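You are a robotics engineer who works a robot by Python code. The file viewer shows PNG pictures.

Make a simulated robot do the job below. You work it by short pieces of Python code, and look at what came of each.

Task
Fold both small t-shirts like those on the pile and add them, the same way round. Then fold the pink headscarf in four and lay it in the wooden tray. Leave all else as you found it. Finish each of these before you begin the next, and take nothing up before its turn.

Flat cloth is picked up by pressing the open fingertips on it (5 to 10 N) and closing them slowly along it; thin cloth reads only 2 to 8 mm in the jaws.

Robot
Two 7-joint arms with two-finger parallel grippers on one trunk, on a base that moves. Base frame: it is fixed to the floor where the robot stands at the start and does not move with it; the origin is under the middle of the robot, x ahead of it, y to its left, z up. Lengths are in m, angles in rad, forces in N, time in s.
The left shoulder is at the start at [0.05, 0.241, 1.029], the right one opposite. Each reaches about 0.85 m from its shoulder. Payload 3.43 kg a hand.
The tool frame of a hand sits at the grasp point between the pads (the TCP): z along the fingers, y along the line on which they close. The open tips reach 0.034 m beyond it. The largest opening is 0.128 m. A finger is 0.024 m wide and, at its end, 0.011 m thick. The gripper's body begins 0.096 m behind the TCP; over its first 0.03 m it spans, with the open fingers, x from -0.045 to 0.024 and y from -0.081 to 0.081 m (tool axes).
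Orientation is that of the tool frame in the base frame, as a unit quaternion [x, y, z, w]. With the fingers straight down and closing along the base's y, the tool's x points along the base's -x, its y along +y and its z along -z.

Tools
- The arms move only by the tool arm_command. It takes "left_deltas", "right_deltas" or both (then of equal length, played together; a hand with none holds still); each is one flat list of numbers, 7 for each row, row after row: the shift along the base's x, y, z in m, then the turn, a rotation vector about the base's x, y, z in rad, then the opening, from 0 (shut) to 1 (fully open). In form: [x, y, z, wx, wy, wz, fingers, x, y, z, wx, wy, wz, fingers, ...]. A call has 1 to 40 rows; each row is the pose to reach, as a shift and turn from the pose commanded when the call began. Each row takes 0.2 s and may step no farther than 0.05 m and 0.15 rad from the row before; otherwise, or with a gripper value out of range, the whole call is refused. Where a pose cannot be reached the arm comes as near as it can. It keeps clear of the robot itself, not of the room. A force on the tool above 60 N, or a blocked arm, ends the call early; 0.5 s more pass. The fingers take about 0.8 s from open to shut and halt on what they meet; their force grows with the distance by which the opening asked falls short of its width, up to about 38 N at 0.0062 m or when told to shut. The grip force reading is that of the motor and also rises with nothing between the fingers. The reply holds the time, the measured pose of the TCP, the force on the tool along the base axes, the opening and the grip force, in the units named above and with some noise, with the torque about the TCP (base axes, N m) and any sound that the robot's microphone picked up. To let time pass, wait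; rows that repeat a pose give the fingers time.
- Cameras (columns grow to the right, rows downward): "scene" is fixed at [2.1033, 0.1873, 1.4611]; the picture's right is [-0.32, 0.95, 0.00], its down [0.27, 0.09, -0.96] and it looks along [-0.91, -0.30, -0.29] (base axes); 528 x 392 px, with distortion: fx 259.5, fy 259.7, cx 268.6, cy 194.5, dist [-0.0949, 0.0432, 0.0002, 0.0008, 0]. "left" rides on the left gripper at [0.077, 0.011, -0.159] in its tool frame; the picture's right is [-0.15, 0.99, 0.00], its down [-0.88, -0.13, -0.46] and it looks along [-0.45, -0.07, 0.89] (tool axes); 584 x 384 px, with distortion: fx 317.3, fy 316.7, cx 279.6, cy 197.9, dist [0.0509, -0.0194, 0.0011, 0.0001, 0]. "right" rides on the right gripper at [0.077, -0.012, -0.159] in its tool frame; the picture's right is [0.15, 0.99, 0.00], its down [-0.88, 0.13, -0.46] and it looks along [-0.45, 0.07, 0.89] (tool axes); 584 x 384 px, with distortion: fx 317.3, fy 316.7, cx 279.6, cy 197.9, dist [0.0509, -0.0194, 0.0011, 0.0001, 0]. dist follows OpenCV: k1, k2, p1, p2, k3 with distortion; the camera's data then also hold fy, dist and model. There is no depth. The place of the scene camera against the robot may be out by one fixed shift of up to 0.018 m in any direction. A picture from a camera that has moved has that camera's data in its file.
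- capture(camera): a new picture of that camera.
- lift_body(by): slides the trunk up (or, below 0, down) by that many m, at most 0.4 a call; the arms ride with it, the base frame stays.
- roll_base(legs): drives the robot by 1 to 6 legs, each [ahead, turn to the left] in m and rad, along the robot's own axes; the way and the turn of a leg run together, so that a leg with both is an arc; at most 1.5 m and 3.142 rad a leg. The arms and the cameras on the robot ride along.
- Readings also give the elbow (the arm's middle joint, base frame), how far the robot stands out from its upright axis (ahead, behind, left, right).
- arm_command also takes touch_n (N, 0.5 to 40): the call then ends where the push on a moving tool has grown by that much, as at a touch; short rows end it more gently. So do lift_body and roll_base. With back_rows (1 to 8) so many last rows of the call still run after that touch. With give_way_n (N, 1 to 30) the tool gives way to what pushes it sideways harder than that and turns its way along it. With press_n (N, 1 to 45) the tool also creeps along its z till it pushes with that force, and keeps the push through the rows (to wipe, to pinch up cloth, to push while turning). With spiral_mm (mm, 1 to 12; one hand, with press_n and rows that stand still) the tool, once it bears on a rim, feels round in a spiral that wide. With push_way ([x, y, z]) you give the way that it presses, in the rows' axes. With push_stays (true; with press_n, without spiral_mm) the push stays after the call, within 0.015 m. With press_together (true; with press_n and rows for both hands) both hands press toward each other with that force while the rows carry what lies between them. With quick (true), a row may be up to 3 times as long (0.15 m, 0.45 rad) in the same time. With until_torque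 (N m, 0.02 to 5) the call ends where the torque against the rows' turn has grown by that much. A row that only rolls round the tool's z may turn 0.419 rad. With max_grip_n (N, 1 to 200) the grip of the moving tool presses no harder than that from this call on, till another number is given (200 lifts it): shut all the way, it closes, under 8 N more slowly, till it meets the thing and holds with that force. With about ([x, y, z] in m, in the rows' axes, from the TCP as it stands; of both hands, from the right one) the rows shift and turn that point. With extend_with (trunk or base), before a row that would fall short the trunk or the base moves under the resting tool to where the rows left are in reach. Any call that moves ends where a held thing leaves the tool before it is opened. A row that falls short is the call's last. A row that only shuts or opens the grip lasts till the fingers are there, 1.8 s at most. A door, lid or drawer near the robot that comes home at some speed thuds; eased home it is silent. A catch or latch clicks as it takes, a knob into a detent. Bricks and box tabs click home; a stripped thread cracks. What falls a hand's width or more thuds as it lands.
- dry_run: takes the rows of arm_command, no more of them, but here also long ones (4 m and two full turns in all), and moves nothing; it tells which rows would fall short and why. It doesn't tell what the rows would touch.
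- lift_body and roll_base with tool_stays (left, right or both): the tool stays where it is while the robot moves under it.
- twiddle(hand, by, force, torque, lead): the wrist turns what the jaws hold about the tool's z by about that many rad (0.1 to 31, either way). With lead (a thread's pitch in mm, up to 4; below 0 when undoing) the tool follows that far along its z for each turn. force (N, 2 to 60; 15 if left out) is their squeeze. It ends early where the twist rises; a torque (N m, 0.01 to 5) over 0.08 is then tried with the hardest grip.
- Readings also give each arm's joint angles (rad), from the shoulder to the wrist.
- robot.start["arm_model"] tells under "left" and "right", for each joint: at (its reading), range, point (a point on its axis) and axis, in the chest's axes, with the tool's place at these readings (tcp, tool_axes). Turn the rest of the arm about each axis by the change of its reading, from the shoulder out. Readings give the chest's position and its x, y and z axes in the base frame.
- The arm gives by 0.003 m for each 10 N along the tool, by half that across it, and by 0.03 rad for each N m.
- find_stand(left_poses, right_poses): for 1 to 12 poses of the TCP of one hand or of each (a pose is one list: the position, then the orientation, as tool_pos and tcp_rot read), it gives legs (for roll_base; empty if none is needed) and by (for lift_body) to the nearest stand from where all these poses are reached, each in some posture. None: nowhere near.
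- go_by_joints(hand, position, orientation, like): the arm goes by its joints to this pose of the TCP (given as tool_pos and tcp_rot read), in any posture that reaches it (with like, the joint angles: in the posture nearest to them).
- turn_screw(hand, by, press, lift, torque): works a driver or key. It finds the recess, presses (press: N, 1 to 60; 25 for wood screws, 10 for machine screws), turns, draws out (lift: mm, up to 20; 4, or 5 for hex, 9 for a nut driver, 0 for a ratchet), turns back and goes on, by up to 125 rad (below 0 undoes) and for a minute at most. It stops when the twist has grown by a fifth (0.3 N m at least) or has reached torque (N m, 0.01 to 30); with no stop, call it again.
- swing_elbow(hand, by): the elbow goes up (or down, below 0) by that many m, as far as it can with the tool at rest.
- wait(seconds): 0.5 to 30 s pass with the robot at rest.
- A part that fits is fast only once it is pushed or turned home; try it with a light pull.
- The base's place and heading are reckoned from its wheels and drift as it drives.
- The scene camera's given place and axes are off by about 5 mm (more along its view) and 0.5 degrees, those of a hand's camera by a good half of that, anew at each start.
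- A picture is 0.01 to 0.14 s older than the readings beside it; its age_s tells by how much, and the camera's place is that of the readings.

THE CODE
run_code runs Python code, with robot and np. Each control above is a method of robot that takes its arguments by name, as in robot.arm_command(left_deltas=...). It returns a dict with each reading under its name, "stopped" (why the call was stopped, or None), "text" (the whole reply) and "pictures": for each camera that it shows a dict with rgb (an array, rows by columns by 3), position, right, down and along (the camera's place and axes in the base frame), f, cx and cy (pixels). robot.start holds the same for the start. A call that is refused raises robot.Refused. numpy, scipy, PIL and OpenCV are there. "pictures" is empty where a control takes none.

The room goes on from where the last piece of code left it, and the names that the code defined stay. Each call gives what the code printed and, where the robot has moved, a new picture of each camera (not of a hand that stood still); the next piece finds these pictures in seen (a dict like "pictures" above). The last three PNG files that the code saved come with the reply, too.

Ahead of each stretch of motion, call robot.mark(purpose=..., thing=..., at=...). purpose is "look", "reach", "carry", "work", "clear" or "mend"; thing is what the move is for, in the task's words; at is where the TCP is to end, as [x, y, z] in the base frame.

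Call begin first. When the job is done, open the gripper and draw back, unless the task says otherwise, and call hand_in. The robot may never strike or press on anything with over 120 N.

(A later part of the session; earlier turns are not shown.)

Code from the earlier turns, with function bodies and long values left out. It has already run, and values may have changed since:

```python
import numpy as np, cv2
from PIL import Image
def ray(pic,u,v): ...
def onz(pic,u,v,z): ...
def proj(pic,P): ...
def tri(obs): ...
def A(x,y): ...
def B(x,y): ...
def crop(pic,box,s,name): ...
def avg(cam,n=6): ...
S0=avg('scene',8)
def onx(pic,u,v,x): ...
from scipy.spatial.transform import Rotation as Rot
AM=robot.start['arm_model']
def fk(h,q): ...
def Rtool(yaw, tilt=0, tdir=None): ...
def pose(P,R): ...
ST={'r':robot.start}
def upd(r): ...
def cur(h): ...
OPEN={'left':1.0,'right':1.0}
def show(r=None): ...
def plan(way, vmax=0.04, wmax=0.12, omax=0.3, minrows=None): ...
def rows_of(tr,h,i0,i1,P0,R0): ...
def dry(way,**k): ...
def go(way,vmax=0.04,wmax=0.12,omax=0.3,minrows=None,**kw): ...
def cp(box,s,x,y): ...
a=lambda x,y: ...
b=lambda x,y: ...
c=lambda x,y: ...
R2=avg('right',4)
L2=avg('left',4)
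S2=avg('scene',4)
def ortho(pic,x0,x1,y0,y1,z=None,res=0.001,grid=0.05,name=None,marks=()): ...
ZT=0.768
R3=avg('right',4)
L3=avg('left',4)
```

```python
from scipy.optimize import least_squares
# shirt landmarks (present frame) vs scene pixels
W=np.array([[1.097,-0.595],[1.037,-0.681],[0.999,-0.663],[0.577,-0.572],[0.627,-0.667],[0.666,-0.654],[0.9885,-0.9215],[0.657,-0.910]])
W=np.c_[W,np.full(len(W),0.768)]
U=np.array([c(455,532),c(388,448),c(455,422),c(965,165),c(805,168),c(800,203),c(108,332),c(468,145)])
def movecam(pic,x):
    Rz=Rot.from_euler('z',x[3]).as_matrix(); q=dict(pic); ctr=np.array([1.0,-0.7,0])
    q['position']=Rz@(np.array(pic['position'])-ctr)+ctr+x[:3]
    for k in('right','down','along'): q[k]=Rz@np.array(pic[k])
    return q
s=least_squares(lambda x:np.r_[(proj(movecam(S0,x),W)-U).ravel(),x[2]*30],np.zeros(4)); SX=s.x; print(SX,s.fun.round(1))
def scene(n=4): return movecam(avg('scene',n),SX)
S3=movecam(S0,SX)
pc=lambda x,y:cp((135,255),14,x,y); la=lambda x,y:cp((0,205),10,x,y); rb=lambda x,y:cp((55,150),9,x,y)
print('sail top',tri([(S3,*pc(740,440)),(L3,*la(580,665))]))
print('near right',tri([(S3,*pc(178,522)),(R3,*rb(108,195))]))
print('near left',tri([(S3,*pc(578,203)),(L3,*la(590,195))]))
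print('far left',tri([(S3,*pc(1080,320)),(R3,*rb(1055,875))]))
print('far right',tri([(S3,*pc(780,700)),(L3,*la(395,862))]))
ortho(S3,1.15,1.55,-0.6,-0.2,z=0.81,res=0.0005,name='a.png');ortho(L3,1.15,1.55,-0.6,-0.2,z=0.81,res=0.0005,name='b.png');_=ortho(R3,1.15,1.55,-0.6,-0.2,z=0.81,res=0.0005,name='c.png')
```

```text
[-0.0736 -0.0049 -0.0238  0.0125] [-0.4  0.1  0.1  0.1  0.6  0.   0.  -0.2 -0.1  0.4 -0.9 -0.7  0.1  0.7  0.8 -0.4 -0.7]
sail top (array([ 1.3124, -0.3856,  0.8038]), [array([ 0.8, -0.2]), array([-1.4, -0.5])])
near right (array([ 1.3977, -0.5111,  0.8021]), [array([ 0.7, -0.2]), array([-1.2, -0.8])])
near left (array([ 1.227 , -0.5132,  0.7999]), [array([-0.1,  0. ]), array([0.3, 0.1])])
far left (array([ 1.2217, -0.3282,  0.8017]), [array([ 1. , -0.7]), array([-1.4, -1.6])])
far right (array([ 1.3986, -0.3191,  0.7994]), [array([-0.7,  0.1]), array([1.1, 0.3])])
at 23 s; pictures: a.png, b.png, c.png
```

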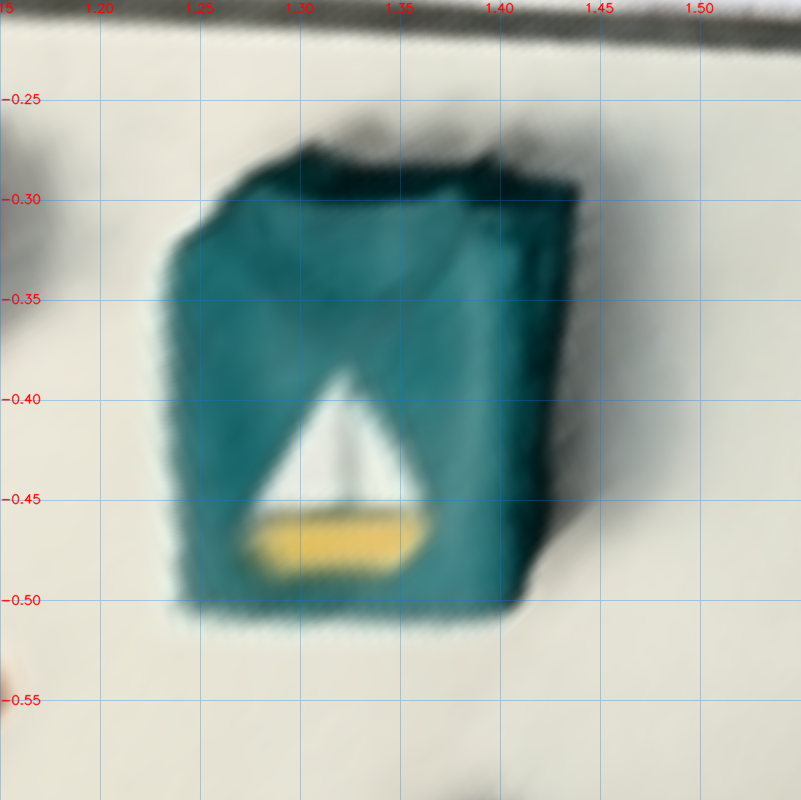

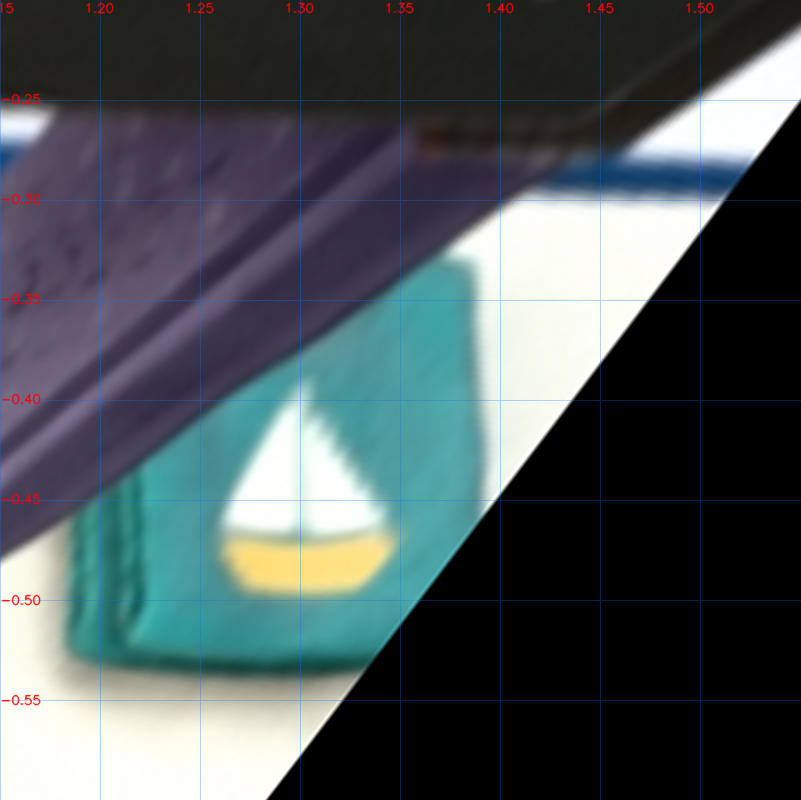

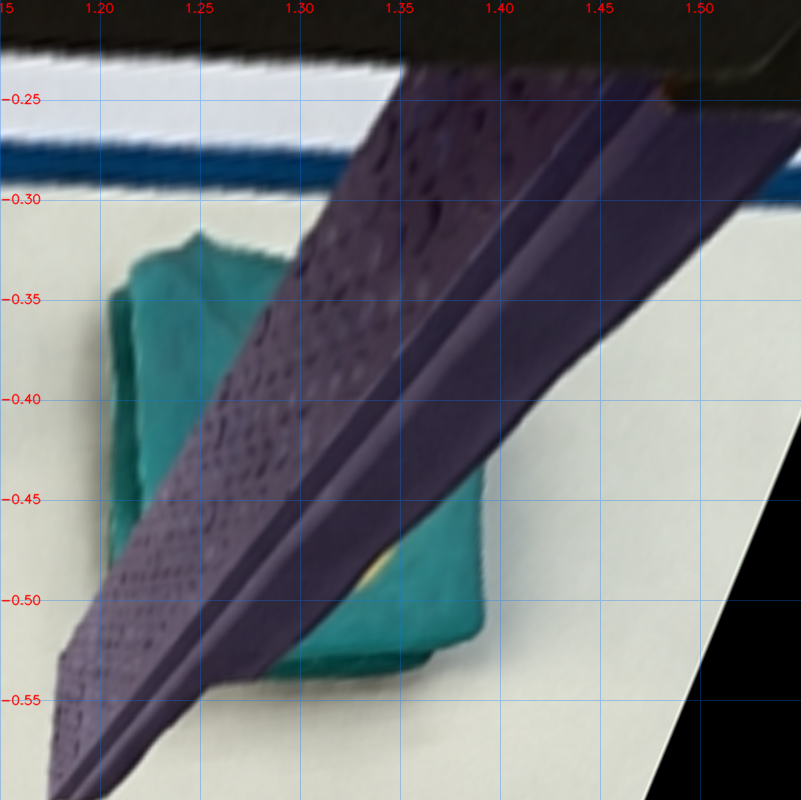

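```python
TIP=0.034
def tcp_of(tip,R): return np.array(tip,float)-TIP*R.apply([0,0,1])
class Frame:
    def __init__(s,o,ang): s.o=np.array(o,float); s.ang=ang; s.S=np.array([np.cos(ang),np.sin(ang),0]); s.T=np.array([np.sin(ang),-np.cos(ang),0])
    def P(s,t,u,z): return np.array([s.o[0],s.o[1],0])+t*s.T+u*s.S+np.array([0,0,z])
    def inv(s,P): d=np.array([P[0]-s.o[0],P[1]-s.o[1],0]); return np.array([d@s.T,d@s.S])
FO=Frame([0.823,-0.916],np.radians(87.8))
def hyp(way,dx=0,dy=0,dth=0,dz=0):
    b=np.array(ST['r']['robot x, y, heading']); c0=np.array([b[0],b[1],0]); Rz=Rot.from_euler('z',-dth)
    return {h:[(Rz.apply(np.array(w[0])-c0-[dx,dy,dz])+c0,Rz*w[1])+tuple(w[2:]) for w in way[h]] for h in way}
def dryp(way):
    # one row per waypoint
    a={}
    for h in way:
        P0,R0=cur(h); L=[]
        for w in way[h]: L+=list(np.array(w[0])-P0)+list((w[1]*R0.inv()).as_rotvec())+[w[2] if len(w)>2 and w[2] is not None else OPEN[h]]
        a[h+'_deltas']=[float(x) for x in L]
    try: print(robot.dry_run(**a)['text'])
    except Exception as e: print('refused',e)
def foldway(F,side,tg,s,tf,ftilt,lean,z0,n=5,hk=0.7,zend=0.012,yaw=0):
    # side +1: right flap. tg: |t| of the tips at the pinch, tf: |t| of fold line
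    r=tg-tf; W=[]
    for i in range(n+1):
        a=np.pi*i/n
        t=side*(tf+r*np.cos(a)); z=z0+hk*r*np.sin(a)+zend*i/n
        R=Rot.from_rotvec(F.S*(-side*lean*(i/n)))*Rtool(F.ang+yaw,ftilt)
        W.append((tcp_of(F.P(t,s,z),R),R,0.0))
    return W
def above(w,dz=0.06,o=0.27): return (w[0]+[0,0,dz],w[1],o)
for side,far,near in ((1,'right','left'),(-1,'left','right')):
    wf=foldway(FO,side,0.215,0.305,0.088,0.5,0.4,ZT); wn=foldway(FO,side,0.137,0.02,0.088,0.0,0.8,ZT)
    print(side,wf[-1][1].apply([0,0,1]))
    way={far:[above(wf[0])]+wf,near:[above(wn[0])]+wn}
    for hy in ((0,0,0,0),(0,0,0,-0.1),(0,0.03,0,-0.1)):
        print(hy); dryp(hyp(way,*hy))
```

```text
1 [ 0.3599  0.466  -0.8083]
(0, 0, 0, 0)
right hand would fall short: row 1, 2, 3, 4, 5, 6, 7 (row 1: joint 1, 2 at its end (1 is at the shoulder); short by 0.038 m and 0.035 rad; no clear posture reaches the last pose from here; it does with the tool turned by [-0.035, 0.227, 0.122] rad about the base axes; with extend_with the robot looks for a place from which the rows are in reach)
(0, 0, 0, -0.1)
right hand would fall short: row 3, 4, 5, 6, 7 (row 3: joint 1, 2 at its end (1 is at the shoulder); short by 0.03 m and 0.052 rad; no clear posture reaches the last pose from here; it does with the tool turned by [-0.192, 0.175, 0.017] rad about the base axes; with extend_with the robot looks for a place from which the rows are in reach)
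(0, 0.03, 0, -0.1)
left hand would fall short: row 1, 2, 3, 4, 5, 6, 7 (row 1: the arm would meet the robot's body; short by 0.076 m and 0.052 rad; the last pose is in reach with the trunk moved by 0.05 m; with extend_with the robot looks for a place from which the rows are in reach)
right hand would fall short: row 4, 5, 6, 7 (row 4: joint 1, 2 at its end (1 is at the shoulder); short by 0.073 m and 0.07 rad; no clear posture reaches the last pose from here; it does with the tool turned by [0.14, 0.157, 0.157] rad about the base axes; with extend_with the robot looks for a place from which the rows are in reach)
-1 [-0.3231  0.4922 -0.8083]
(0, 0, 0, 0)
right hand would fall short: row 1, 2, 3, 4, 5, 6, 7 (row 1: joint 2 at its end (1 is at the shoulder); short by 0.391 m and 0.175 rad; another posture of the arm reaches the last pose; with extend_with the robot looks for a place from which the rows are in reach)
(0, 0, 0, -0.1)
right hand would fall short: row 1, 2, 3, 4, 5, 6, 7 (row 1: joint 2 at its end (1 is at the shoulder); short by 0.342 m and 0.175 rad; another posture of the arm reaches the last pose; with extend_with the robot looks for a place from which the rows are in reach)
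(0, 0.03, 0, -0.1)
left hand would fall short: row 6 (row 6: the arm would meet the other arm; short by 0.051 m and 0.052 rad; the last pose is in reach with the trunk moved by 0.05 m; with extend_with the robot looks for a place from which the rows are in reach)
right hand would fall short: row 1, 2, 3, 4, 5, 6, 7 (row 1: joint 2 at its end (1 is at the shoulder); short by 0.347 m and 0.175 rad; the last pose is in reach with the trunk moved by -0.3 m; with extend_with the robot looks for a place from which the rows are in reach)
at 23 s; pictures: scene
```

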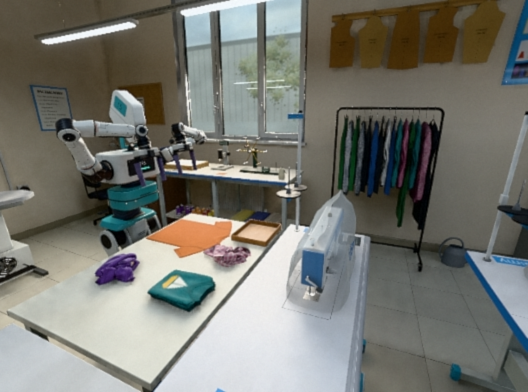

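```python
_AX={h:[np.array(a)/np.linalg.norm(a) for a in AM[h]['axis']] for h in AM}
def _rot(a,t):
    K=np.array([[0,-a[2],a[1]],[a[2],0,-a[0]],[-a[1],a[0],0]]); return np.eye(3)+np.sin(t)*K+(1-np.cos(t))*K@K
def fkj(h,q):
    m=AM[h]; R=np.eye(3); t=np.zeros(3); pts=[]; ax=[]
    for i in range(7):
        a=_AX[h][i]; c_=np.array(m['point'][i]); pts.append(R@c_+t); ax.append(R@a)
        Ri=_rot(a,q[i]-m['at'][i]); t=t+R@(c_-Ri@c_); R=R@Ri
    P=R@np.array(m['tcp'])+t; pts=np.array(pts); ax=np.array(ax)
    return P,R@np.array(m['tool_axes']).T,pts,np.vstack([np.cross(ax,P-pts).T,ax.T])
def ik(h,P,R,q0,it=60):
    rg=np.array(AM[h]['range']); q=np.array(q0,float); Rm=R.as_matrix()
    for k in range(it):
        p_,r_,pts,J=fkj(h,q); e=np.r_[P-p_,Rot.from_matrix(Rm@r_.T).as_rotvec()*0.3]; J=J.copy(); J[3:]*=0.3
        Jp=J.T@np.linalg.inv(J@J.T+1e-4*np.eye(6))
        g=np.maximum(0,rg[:,0]+0.35-q)-np.maximum(0,q-rg[:,1]+0.35)
        dq=Jp@e+(np.eye(7)-Jp@J)@g*(0.3 if k<it-10 else 0)
        dq*=min(1,0.3/np.abs(dq).max()) if np.abs(dq).max()>0 else 1
        q=np.clip(q+dq,rg[:,0],rg[:,1])
    p_,r_,pts,J=fkj(h,q)
    return q,np.linalg.norm(P-p_)+0.3*Rot.from_matrix(Rm@r_.T).magnitude(),pts
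def tochest(P,R,base=None,cz=None):
    b=np.array(ST['r']['robot x, y, heading']) if base is None else base; cz=ST['r']['chest position'][2] if cz is None else cz
    Rz=Rot.from_euler('z',-b[2]); return Rz.apply(np.array(P)-[b[0],b[1],cz]),Rz*R
P,R=tochest(*cur('right'))
rng=np.random.default_rng(0)
for k in range(14):
    q0=np.array([2.12,0.69,rng.uniform(-2.5,2.5),2.0,rng.uniform(-2.5,2.5),rng.uniform(-1.8,1.8),rng.uniform(-2.8,2.8)])
    q,e,pts=ik('right',P,R,q0)
    if e<0.003: print(q.round(2),pts[3].round(2))
print(ST['r']['left_joint angles'],fkj('left',ST['r']['left_joint angles'])[2][3])
```

```text
[ 2.19  0.69 -1.52  2.01 -1.14  1.71 -1.79] [ 0.25 -0.42  0.15]
[ 2.5   0.66 -1.88  2.01 -1.    1.49 -1.91] [ 0.21 -0.42  0.2 ]
[ 2.19  0.69 -1.53  2.01  2.   -1.71  1.35] [ 0.25 -0.42  0.15]
[ 2.19  0.69 -1.52  2.01 -1.14  1.71 -1.79] [ 0.25 -0.42  0.15]
[ 2.19  0.69 -1.53  2.01 -1.14  1.71 -1.79] [ 0.25 -0.42  0.15]
[ 2.24  0.69 -1.59  2.01  2.02 -1.67  1.34] [ 0.25 -0.42  0.16]
[ 2.16  0.69 -1.49  2.01 -1.16  1.74 -1.78] [ 0.26 -0.42  0.14]
[2.122, 0.693, -1.445, 2.012, -1.169, 1.763, -1.765] [0.2627 0.4239 0.1337]
at 23 s; pictures: none, as the robot has not moved
```

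```python
QA=np.array([2.12,0.69,-1.45,2.01,-1.17,1.76,-1.77])
def chk(way,base=None,cz=None,q0=None):
    qs={h:np.array((q0 or {}).get(h,ST['r'][h+'_joint angles'])) for h in way}; n=len(next(iter(way.values())))
    for i in range(n):
        s='';caps={}
        for h in way:
            P,R=tochest(way[h][i][0],way[h][i][1],base,cz); q,e,pts=ik(h,P,R,qs[h]); qs[h]=q
            rg=np.array(AM[h]['range']); mg=np.minimum(q-rg[:,0],rg[:,1]-q)
            s+=' %s e=%.3f mg=%.2f(j%d) q=%s'%(h[0],e,mg.min(),mg.argmin()+1,q.round(1))
            caps[h]=np.vstack([np.linspace(pts[1],pts[3],8),np.linspace(pts[3],pts[5],8),np.linspace(pts[5],P,8)])
        if len(caps)==2: s+=' d=%.3f'%np.linalg.norm(caps['left'][:,None]-caps['right'][None],axis=2).min()
        print(i,s)
    return qs
wf=foldway(FO,1,0.215,0.305,0.088,0.5,0.12,ZT); wn=foldway(FO,1,0.137,0.02,0.088,0.0,0.6,ZT)
chk({'right':[above(wf[0],0.1)]+wf,'left':[above(wn[0],0.1)]+wn},q0={'right':QA})
wf2=foldway(FO,-1,0.215,0.305,0.088,0.5,0.12,ZT); wn2=foldway(FO,-1,0.137,0.02,0.088,0.0,0.6,ZT)
chk({'left':[above(wf2[0],0.1)]+wf2,'right':[above(wn2[0],0.1)]+wn2},q0={'right':QA})
```

```text
0  r e=0.000 mg=0.55(j4) q=[ 1.6  0.8 -1.8  2.  -2.2  1.2 -1.8] l e=0.000 mg=0.27(j2) q=[ 1.7 -0.1 -1.8  1.9 -1.5  1.4 -1.2] d=0.174
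1  r e=0.000 mg=0.48(j5) q=[ 1.4  0.7 -1.9  1.8 -2.4  1.  -1.7] l e=0.000 mg=0.28(j2) q=[ 1.3 -0.1 -1.9  1.8 -1.8  1.4 -1.2] d=0.174
2  r e=0.000 mg=0.60(j5) q=[ 1.5  0.6 -1.9  1.9 -2.3  1.2 -1.7] l e=0.000 mg=0.41(j2) q=[ 1.4  0.  -1.8  1.9 -1.9  1.3 -1.2] d=0.180
3  r e=0.000 mg=0.69(j5) q=[ 1.6  0.4 -1.8  1.8 -2.2  1.3 -1.6] l e=0.000 mg=0.39(j4) q=[ 1.4  0.2 -1.8  2.1 -2.   1.2 -1.2] d=0.175
4  r e=0.000 mg=0.58(j2) q=[ 1.5  0.2 -1.8  1.6 -2.1  1.4 -1.6] l e=0.000 mg=0.25(j4) q=[ 1.4  0.4 -1.9  2.3 -2.1  1.1 -1.2] d=0.168
5  r e=0.000 mg=0.35(j2) q=[ 1.5 -0.  -1.8  1.4 -2.1  1.4 -1.6] l e=0.000 mg=0.19(j4) q=[ 1.3  0.6 -1.9  2.3 -2.2  0.9 -1.3] d=0.163
6  r e=0.000 mg=0.24(j2) q=[ 1.3 -0.2 -1.8  1.2 -2.3  1.4 -1.7] l e=0.000 mg=0.21(j4) q=[ 1.2  0.8 -2.   2.3 -2.3  0.7 -1.4] d=0.163
0  l e=0.000 mg=0.54(j4) q=[ 1.6  1.  -1.8  2.  -2.1  1.1 -2. ] r e=0.000 mg=0.03(j2) q=[ 1.5 -0.4 -1.7  1.5 -1.6  1.5 -1.2] d=0.171
1  l e=0.000 mg=0.51(j5) q=[ 1.4  0.9 -1.9  1.8 -2.4  0.9 -1.9] r e=0.000 mg=0.05(j2) q=[ 1.1 -0.3 -1.7  1.4 -2.   1.5 -1.3] d=0.172
2  l e=0.000 mg=0.59(j4) q=[ 1.5  0.9 -1.9  1.9 -2.3  1.1 -1.9] r e=0.000 mg=0.19(j2) q=[ 1.1 -0.2 -1.6  1.6 -2.1  1.5 -1.3] d=0.180
3  l e=0.000 mg=0.59(j4) q=[ 1.5  0.7 -1.8  1.9 -2.2  1.2 -1.8] r e=0.000 mg=0.36(j2) q=[ 1.1 -0.  -1.6  1.9 -2.1  1.5 -1.3] d=0.176
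4  l e=0.000 mg=0.65(j6) q=[ 1.5  0.4 -1.8  1.8 -2.2  1.4 -1.7] r e=0.000 mg=0.47(j4) q=[ 1.1  0.2 -1.6  2.  -2.2  1.4 -1.3] d=0.168
5  l e=0.000 mg=0.62(j2) q=[ 1.5  0.2 -1.8  1.6 -2.2  1.4 -1.6] r e=0.000 mg=0.36(j4) q=[ 1.   0.4 -1.6  2.2 -2.3  1.2 -1.3] d=0.163
6  l e=0.000 mg=0.50(j2) q=[ 1.4  0.1 -1.9  1.5 -2.3  1.3 -1.6] r e=0.000 mg=0.34(j4) q=[ 0.9  0.5 -1.6  2.2 -2.3  1.  -1.4] d=0.163
at 23 s; pictures: none, as the robot has not moved
```

```python
P,R,_=above(wf[0],0.07)
robot.mark(purpose='reach',thing='orange t-shirt, right sleeve',at=list(map(float,wf[0][0])))
r=upd(robot.go_by_joints(hand='right',position=list(map(float,P)),orientation=list(map(float,R.as_quat())),like=[1.55,0.8,-1.8,1.95,-2.2,1.2,-1.8]))
show()
dry({'left':[above(wn[0],0.07)],'right':[above(wf[0],0.07)]})
```

```text
t 28.6 stopped None base [0.8585, -1.1525, 1.539] chest z 1.1793
  left [0.7287, -0.778, 1.1597] F [-0.3, 0.9, 0.7] open 0.1281 grip 0.1 elb [0.442, -0.876, 1.313] q [2.121, 0.693, -1.445, 2.012, -1.169, 1.763, -1.765]
  right [1.0486, -0.6347, 0.8679] F [-1.8, 0.8, -1.3] open 0.1281 grip 0.2 elb [1.304, -0.877, 1.15] q [1.468, 0.749, -1.789, 1.929, -2.251, 1.194, -1.766]
10 rows: every row is in reach
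at 29 s; pictures: scene, right
```

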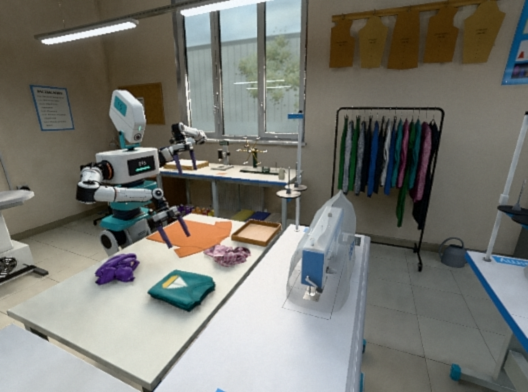

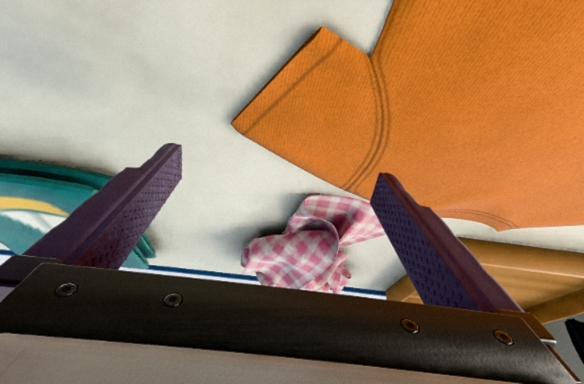

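```python
R4=avg('right',4)
crop(R4,(220,0,420,200),6,'a.png'); crop(R4,(0,140,180,280),7,'b.png'); _=ortho(R4,0.9,1.2,-0.75,-0.45,res=0.0003,name='c.png',marks=[FO.P(0.215,0.305,0)])
```

```text
at 29 s; pictures: a.png, b.png, c.png
```

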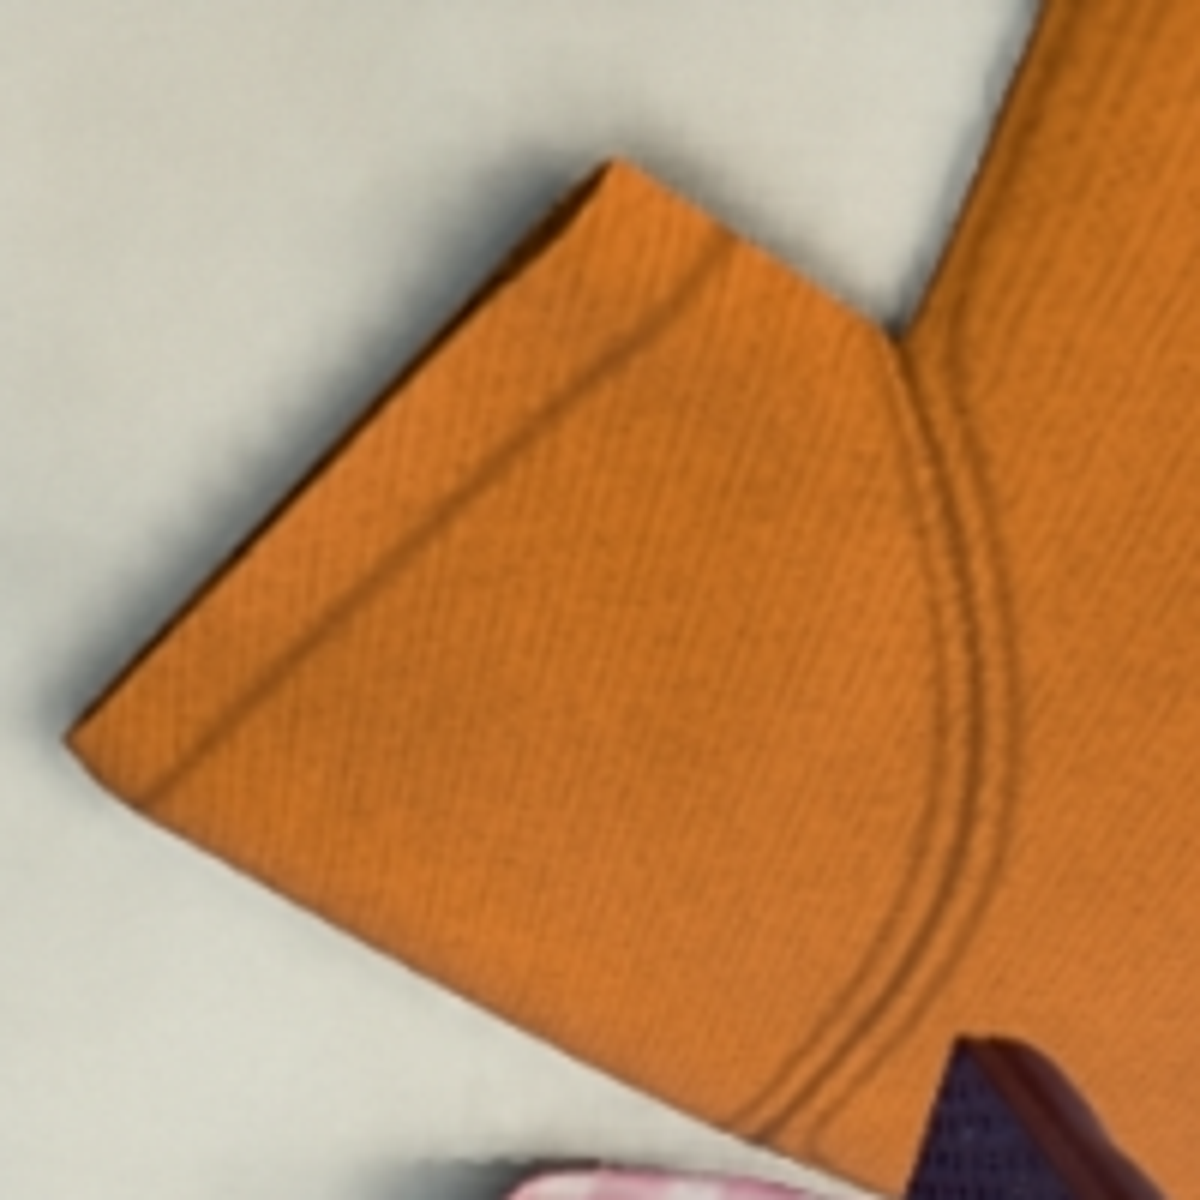

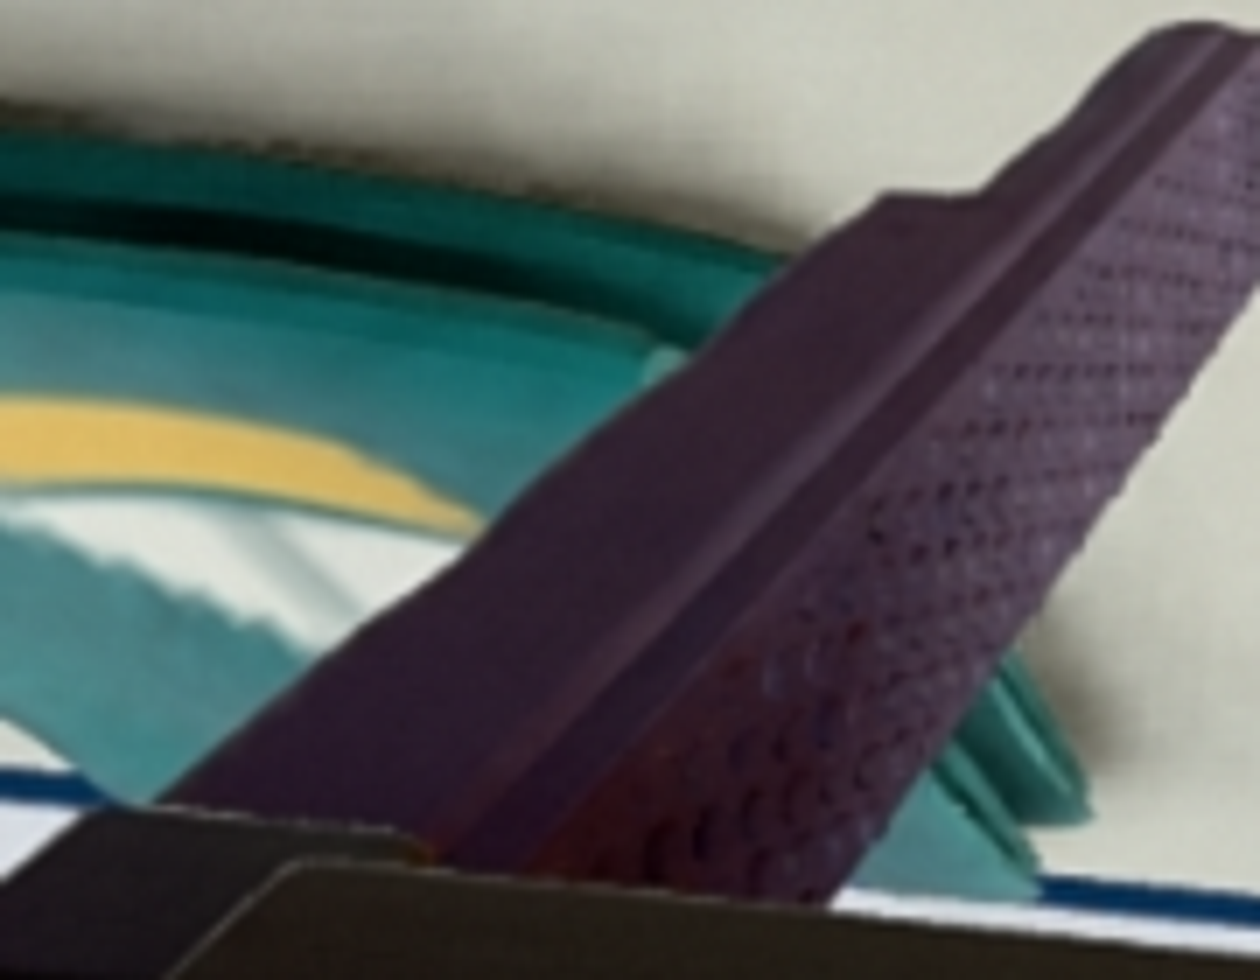

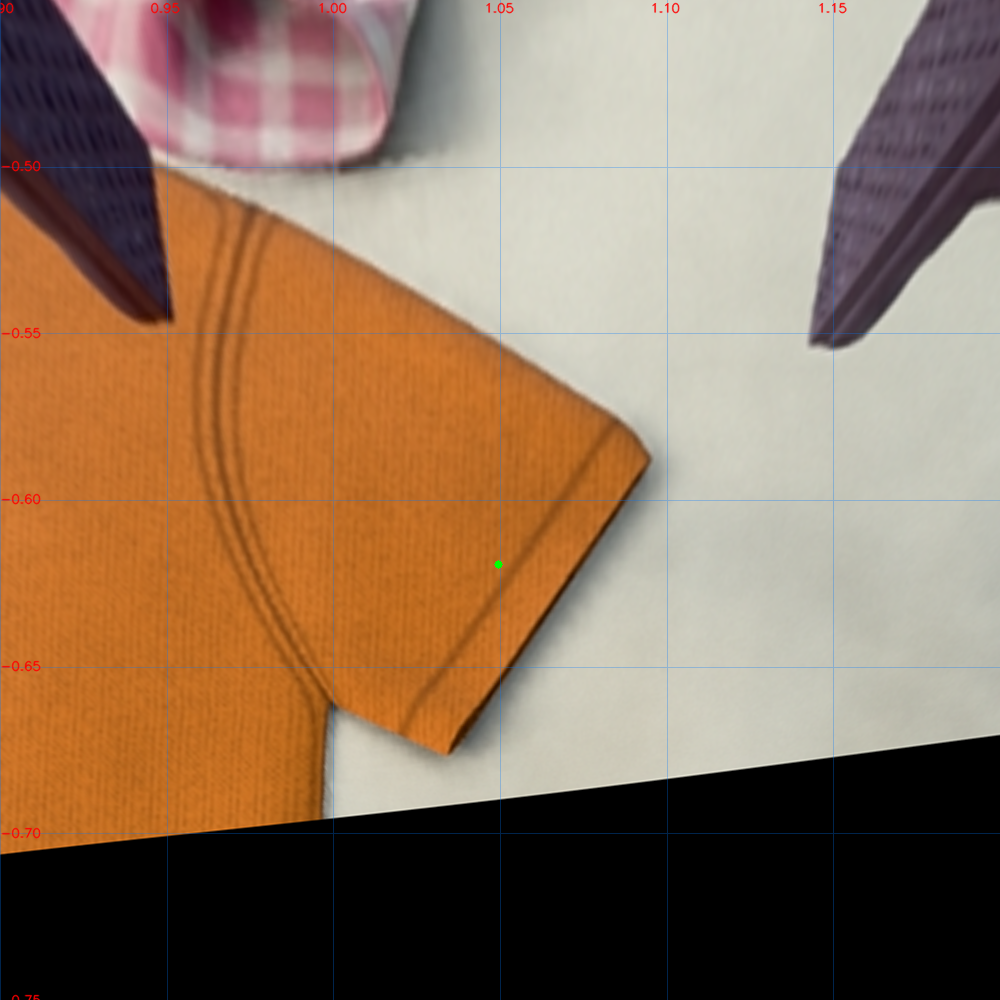

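```python
def contact_tcp(pt,R):
    # TCP such that the lowest edge of the finger tips is at pt
    xa=R.apply([1,0,0]); k=np.clip(-xa[2]*6,-1,1)*0.009
    return np.array(pt,float)-TIP*R.apply([0,0,1])-k*xa
Rf=Rtool(FO.ang,0.45); Rn=Rtool(FO.ang,0)
gf=contact_tcp(FO.P(0.216+0.018,0.332,ZT),Rf); gn=contact_tcp(FO.P(0.136+0.0165,0.022,ZT),Rn)
robot.mark(purpose='reach',thing='orange t-shirt, right sleeve and hem corner',at=list(map(float,gn)))
go({'left':[(gn+[-0.02,0,0.08],Rn,0.3),(gn+[0,0,0.014],Rn,0.26)],'right':[(gf+[0,0,0.05],Rf,0.3),(gf+[0,0,0.014],Rf,0.28)]},vmax=[0.04,0.025])
show()
def still(hs,n,**kw):
    return upd(robot.arm_command(**{h+'_deltas':[0,0,0,0,0,0,OPEN[h]]*n for h in hs},**kw))
```

```text
t 31.9 stopped None base [0.8585, -1.1525, 1.541] chest z 1.1792
  left [0.976, -0.9004, 0.8163] F [0.1, 1.7, -0.4] open 0.035 grip 0.0 elb [0.718, -0.8, 1.169] q [1.564, -0.237, -1.974, 1.724, -1.639, 1.175, -1.175]
  right [1.0693, -0.6005, 0.8161] F [-3.0, 0.3, 0.0] open 0.035 grip 0.0 elb [1.294, -0.872, 1.129] q [1.388, 0.707, -1.805, 1.691, -2.208, 1.044, -1.915]
at 32 s; pictures: scene, right, left
```

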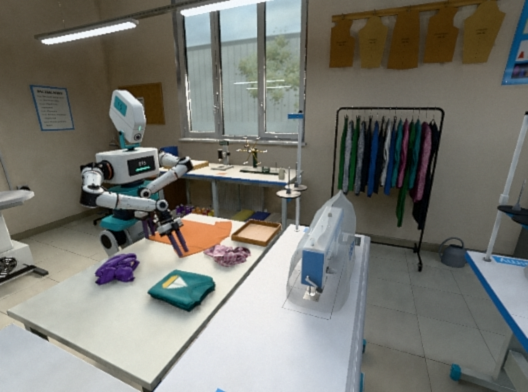

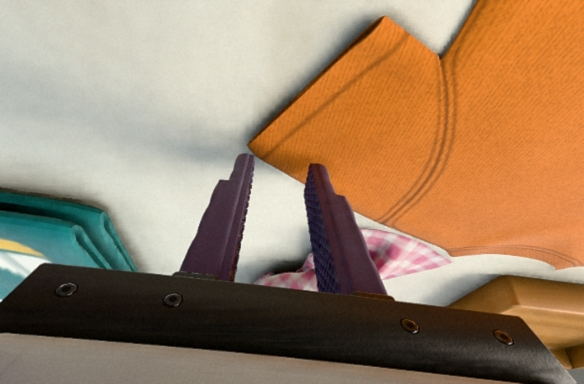

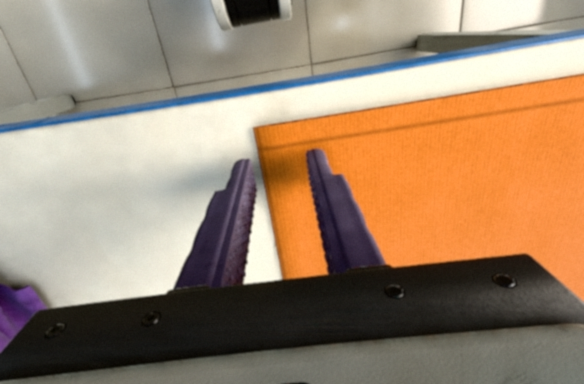

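```python
try:
    r=still(['left','right'],6,press_n=7,push_way=[0,0,-1])
except robot.Refused as e:
    print('refused',e); r=still(['left','right'],6,press_n=7)
print(r['text']); 
```

```text
t: 33.7
left_tool_pos: [0.976, -0.9002, 0.806]
left_tcp_rot: [-0.693, 0.721, 0.002, -0.002]
left_force: [-1.0, 1.6, 8.8]
left_mean force: [-0.18, 1.33, 3.52]
left_wrist_torque: [-0.15, 0.12, -0.01]
left_opening: 0.0322
left_grip_force: 1.1
left_joint angles: [1.545, -0.248, -1.997, 1.703, -1.655, 1.168, -1.176]
left_elbow: [0.721, -0.8021, 1.163]
right_tool_pos: [1.0694, -0.6002, 0.8072]
right_tcp_rot: [-0.676, 0.701, 0.159, 0.161]
right_force: [-3.1, -0.7, 8.2]
right_mean force: [-3.27, -0.32, 3.67]
right_wrist_torque: [0.07, -0.29, -0.22]
right_opening: 0.035
right_grip_force: 0.0
right_joint angles: [1.367, 0.7, -1.81, 1.676, -2.232, 1.025, -1.906]
right_elbow: [1.293, -0.872, 1.124]
left joints allow a turn about the tool's z of: [1.745, -4.189]
right joints allow a turn about the tool's z of: [5.585, -1.396]
trunk travel left (down, up): [-0.35, 0.051]
robot x, y, heading: [0.8585, -1.1525, 1.541]
stands out: [0.58, 0.28, 0.3, 0.49]
chest position: [0.8572, -1.1529, 1.1793]
chest axes: [[0.0305, 0.9995, 0.0012], [-0.9995, 0.0305, -0.0004], [-0.0005, -0.0012, 1.0]]
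at 34 s; pictures: scene, right, left
```

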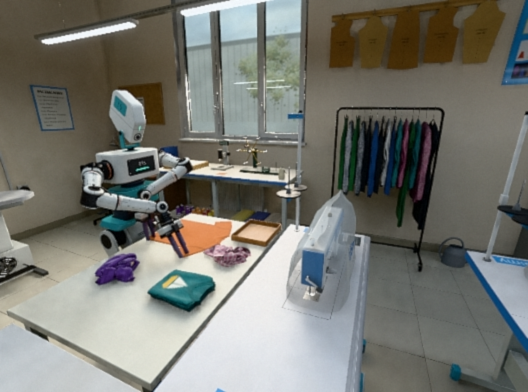

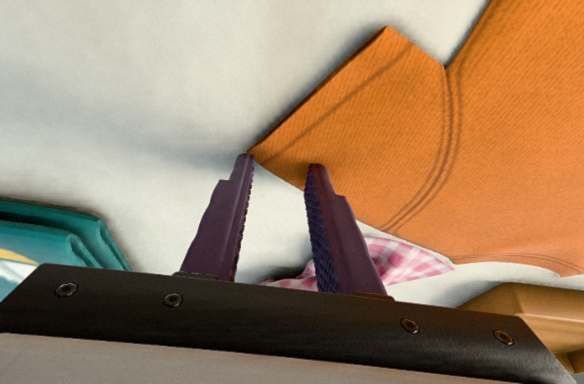

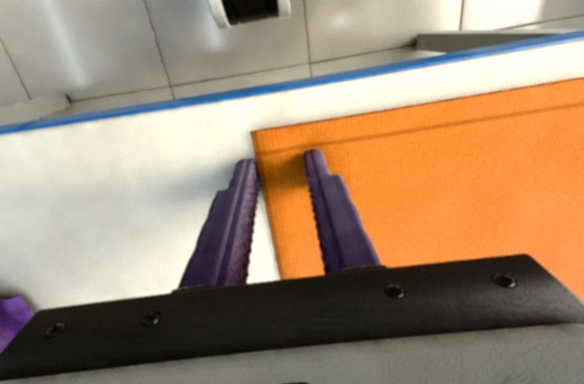

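```python
ZT=0.770
def pinch(shift,n=7,press=7,pre=0,**kw):
    # shift: {hand: vector moved while the fingers close}
    a={}
    for h,sv in shift.items():
        L=[0,0,0,0,0,0,OPEN[h]]*pre
        for i in range(1,n+1):
            f=i/n; fs=max(0,(i-1)/n)
            L+=list(np.array(sv)*fs)+[0,0,0,OPEN[h]*(1-f)]
        L+=(list(sv)+[0,0,0,0])*2
        a[h+'_deltas']=[float(x) for x in L]
    r=upd(robot.arm_command(**a,press_n=press,push_way=[0,0,-1],**kw))
    for h in shift: OPEN[h]=0.0
    return r
robot.mark(purpose='work',thing='orange t-shirt, fold right side in',at=list(map(float,FO.P(0.04,0.022,0.81))))
pinch({'left':-0.014*FO.T,'right':-0.015*FO.T}); show()
```

```text
t 36.1 stopped None base [0.8585, -1.1525, 1.539] chest z 1.1792
  left [0.9635, -0.9002, 0.8064] F [1.8, 0.2, 5.1] open 0.0032 grip 9.6 elb [0.709, -0.798, 1.166] q [1.555, -0.208, -2.005, 1.765, -1.681, 1.15, -1.152]
  right [1.0555, -0.5989, 0.8072] F [-1.2, 0.0, 7.4] open 0.0035 grip 5.2 elb [1.283, -0.865, 1.122] q [1.363, 0.663, -1.805, 1.667, -2.243, 1.045, -1.878]
at 36 s; pictures: scene, right, left
```

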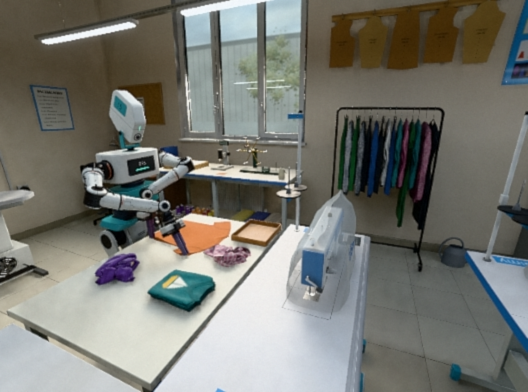

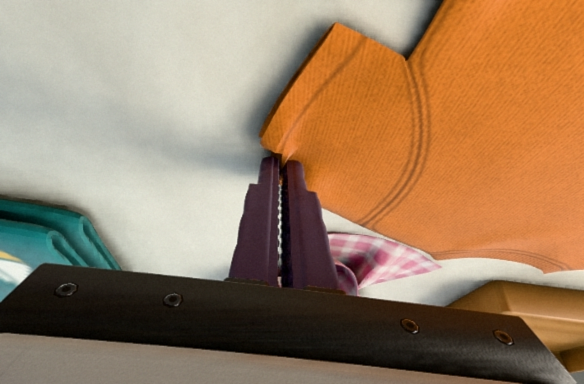

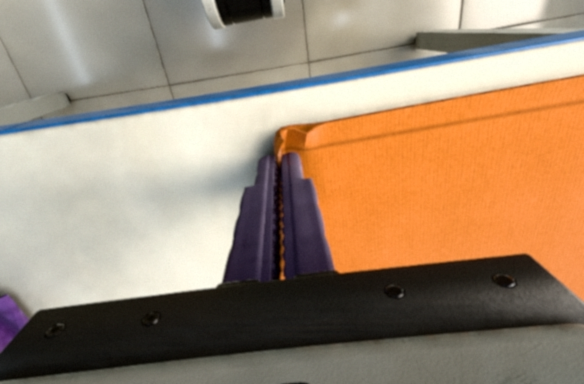

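```python
def tip_of(h):
    P,R=cur(h); return P+TIP*R.apply([0,0,1])
def arc(h,line_o,line_dir,rot_end,zend,n=8,hk=0.72,short=0.006,upto=1.0):
    # mirror the held point in the fold line, over an arc; rot_end: rotation (base axes) applied gradually
    P,R=cur(h); tip=tip_of(h); d=np.array(line_dir,float); o=np.array(line_o,float)
    v=tip-o; v[2]=0; foot=o+d*(v@d); v=v-d*(v@d); r=np.linalg.norm(v); e=v/r; W=[]
    for i in range(1,n+1):
        f=upto*i/n; a=np.pi*f
        pt=foot+e*(r*np.cos(a)+short*f); pt[2]=tip[2]+(zend-tip[2])*f+hk*r*np.sin(a)
        Ri=Rot.from_rotvec(np.array(rot_end)*f)*R
        W.append((tcp_of(pt,Ri),Ri,None))
    return W
o=FO.P(0.088,0,0)
way={'left':arc('left',o,FO.S,-0.65*FO.S,ZT+0.016),'right':arc('right',o,FO.S,-0.15*FO.S,ZT+0.018)}
dry(way,vmax=0.025)
```

```text
15 rows: every row is in reach
at 36 s; pictures: scene
```

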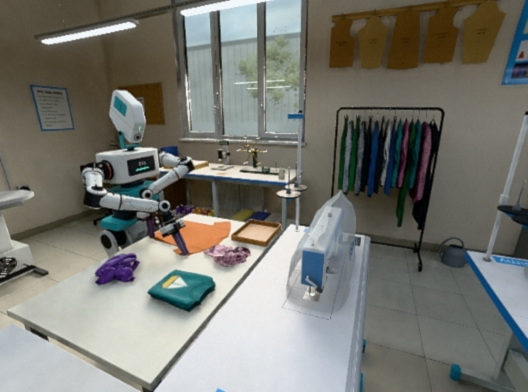

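```python
r=go(way,vmax=0.025); show()
def look(box=(0.55,1.15,-1.0,-0.4),z=None,res=0.0006,cams=('right','left','scene'),marks=()):
    out={}
    for cname,fn in zip(cams,('a.png','b.png','c.png')):
        pic=scene() if cname=='scene' else avg(cname,3); out[cname]=pic
        ortho(pic,*box,z=z,res=res,name=fn,marks=marks)
    return out
K=look(z=0.778)
```

```text
t 39.5 stopped None base [0.8585, -1.1525, 1.539] chest z 1.1783
  left [0.8443, -0.8952, 0.8112] F [1.7, 1.7, 0.3] open 0.0024 grip 8.0 elb [0.433, -0.85, 1.129] q [1.412, 0.721, -2.168, 2.306, -2.377, 0.534, -1.258]
  right [0.7923, -0.5903, 0.8144] F [-1.1, -0.4, 0.0] open 0.0035 grip 5.2 elb [1.017, -0.818, 1.108] q [1.349, -0.237, -1.813, 0.944, -2.131, 1.299, -1.813]
at 40 s; pictures: scene, right, left, a.png, b.png, c.png
```

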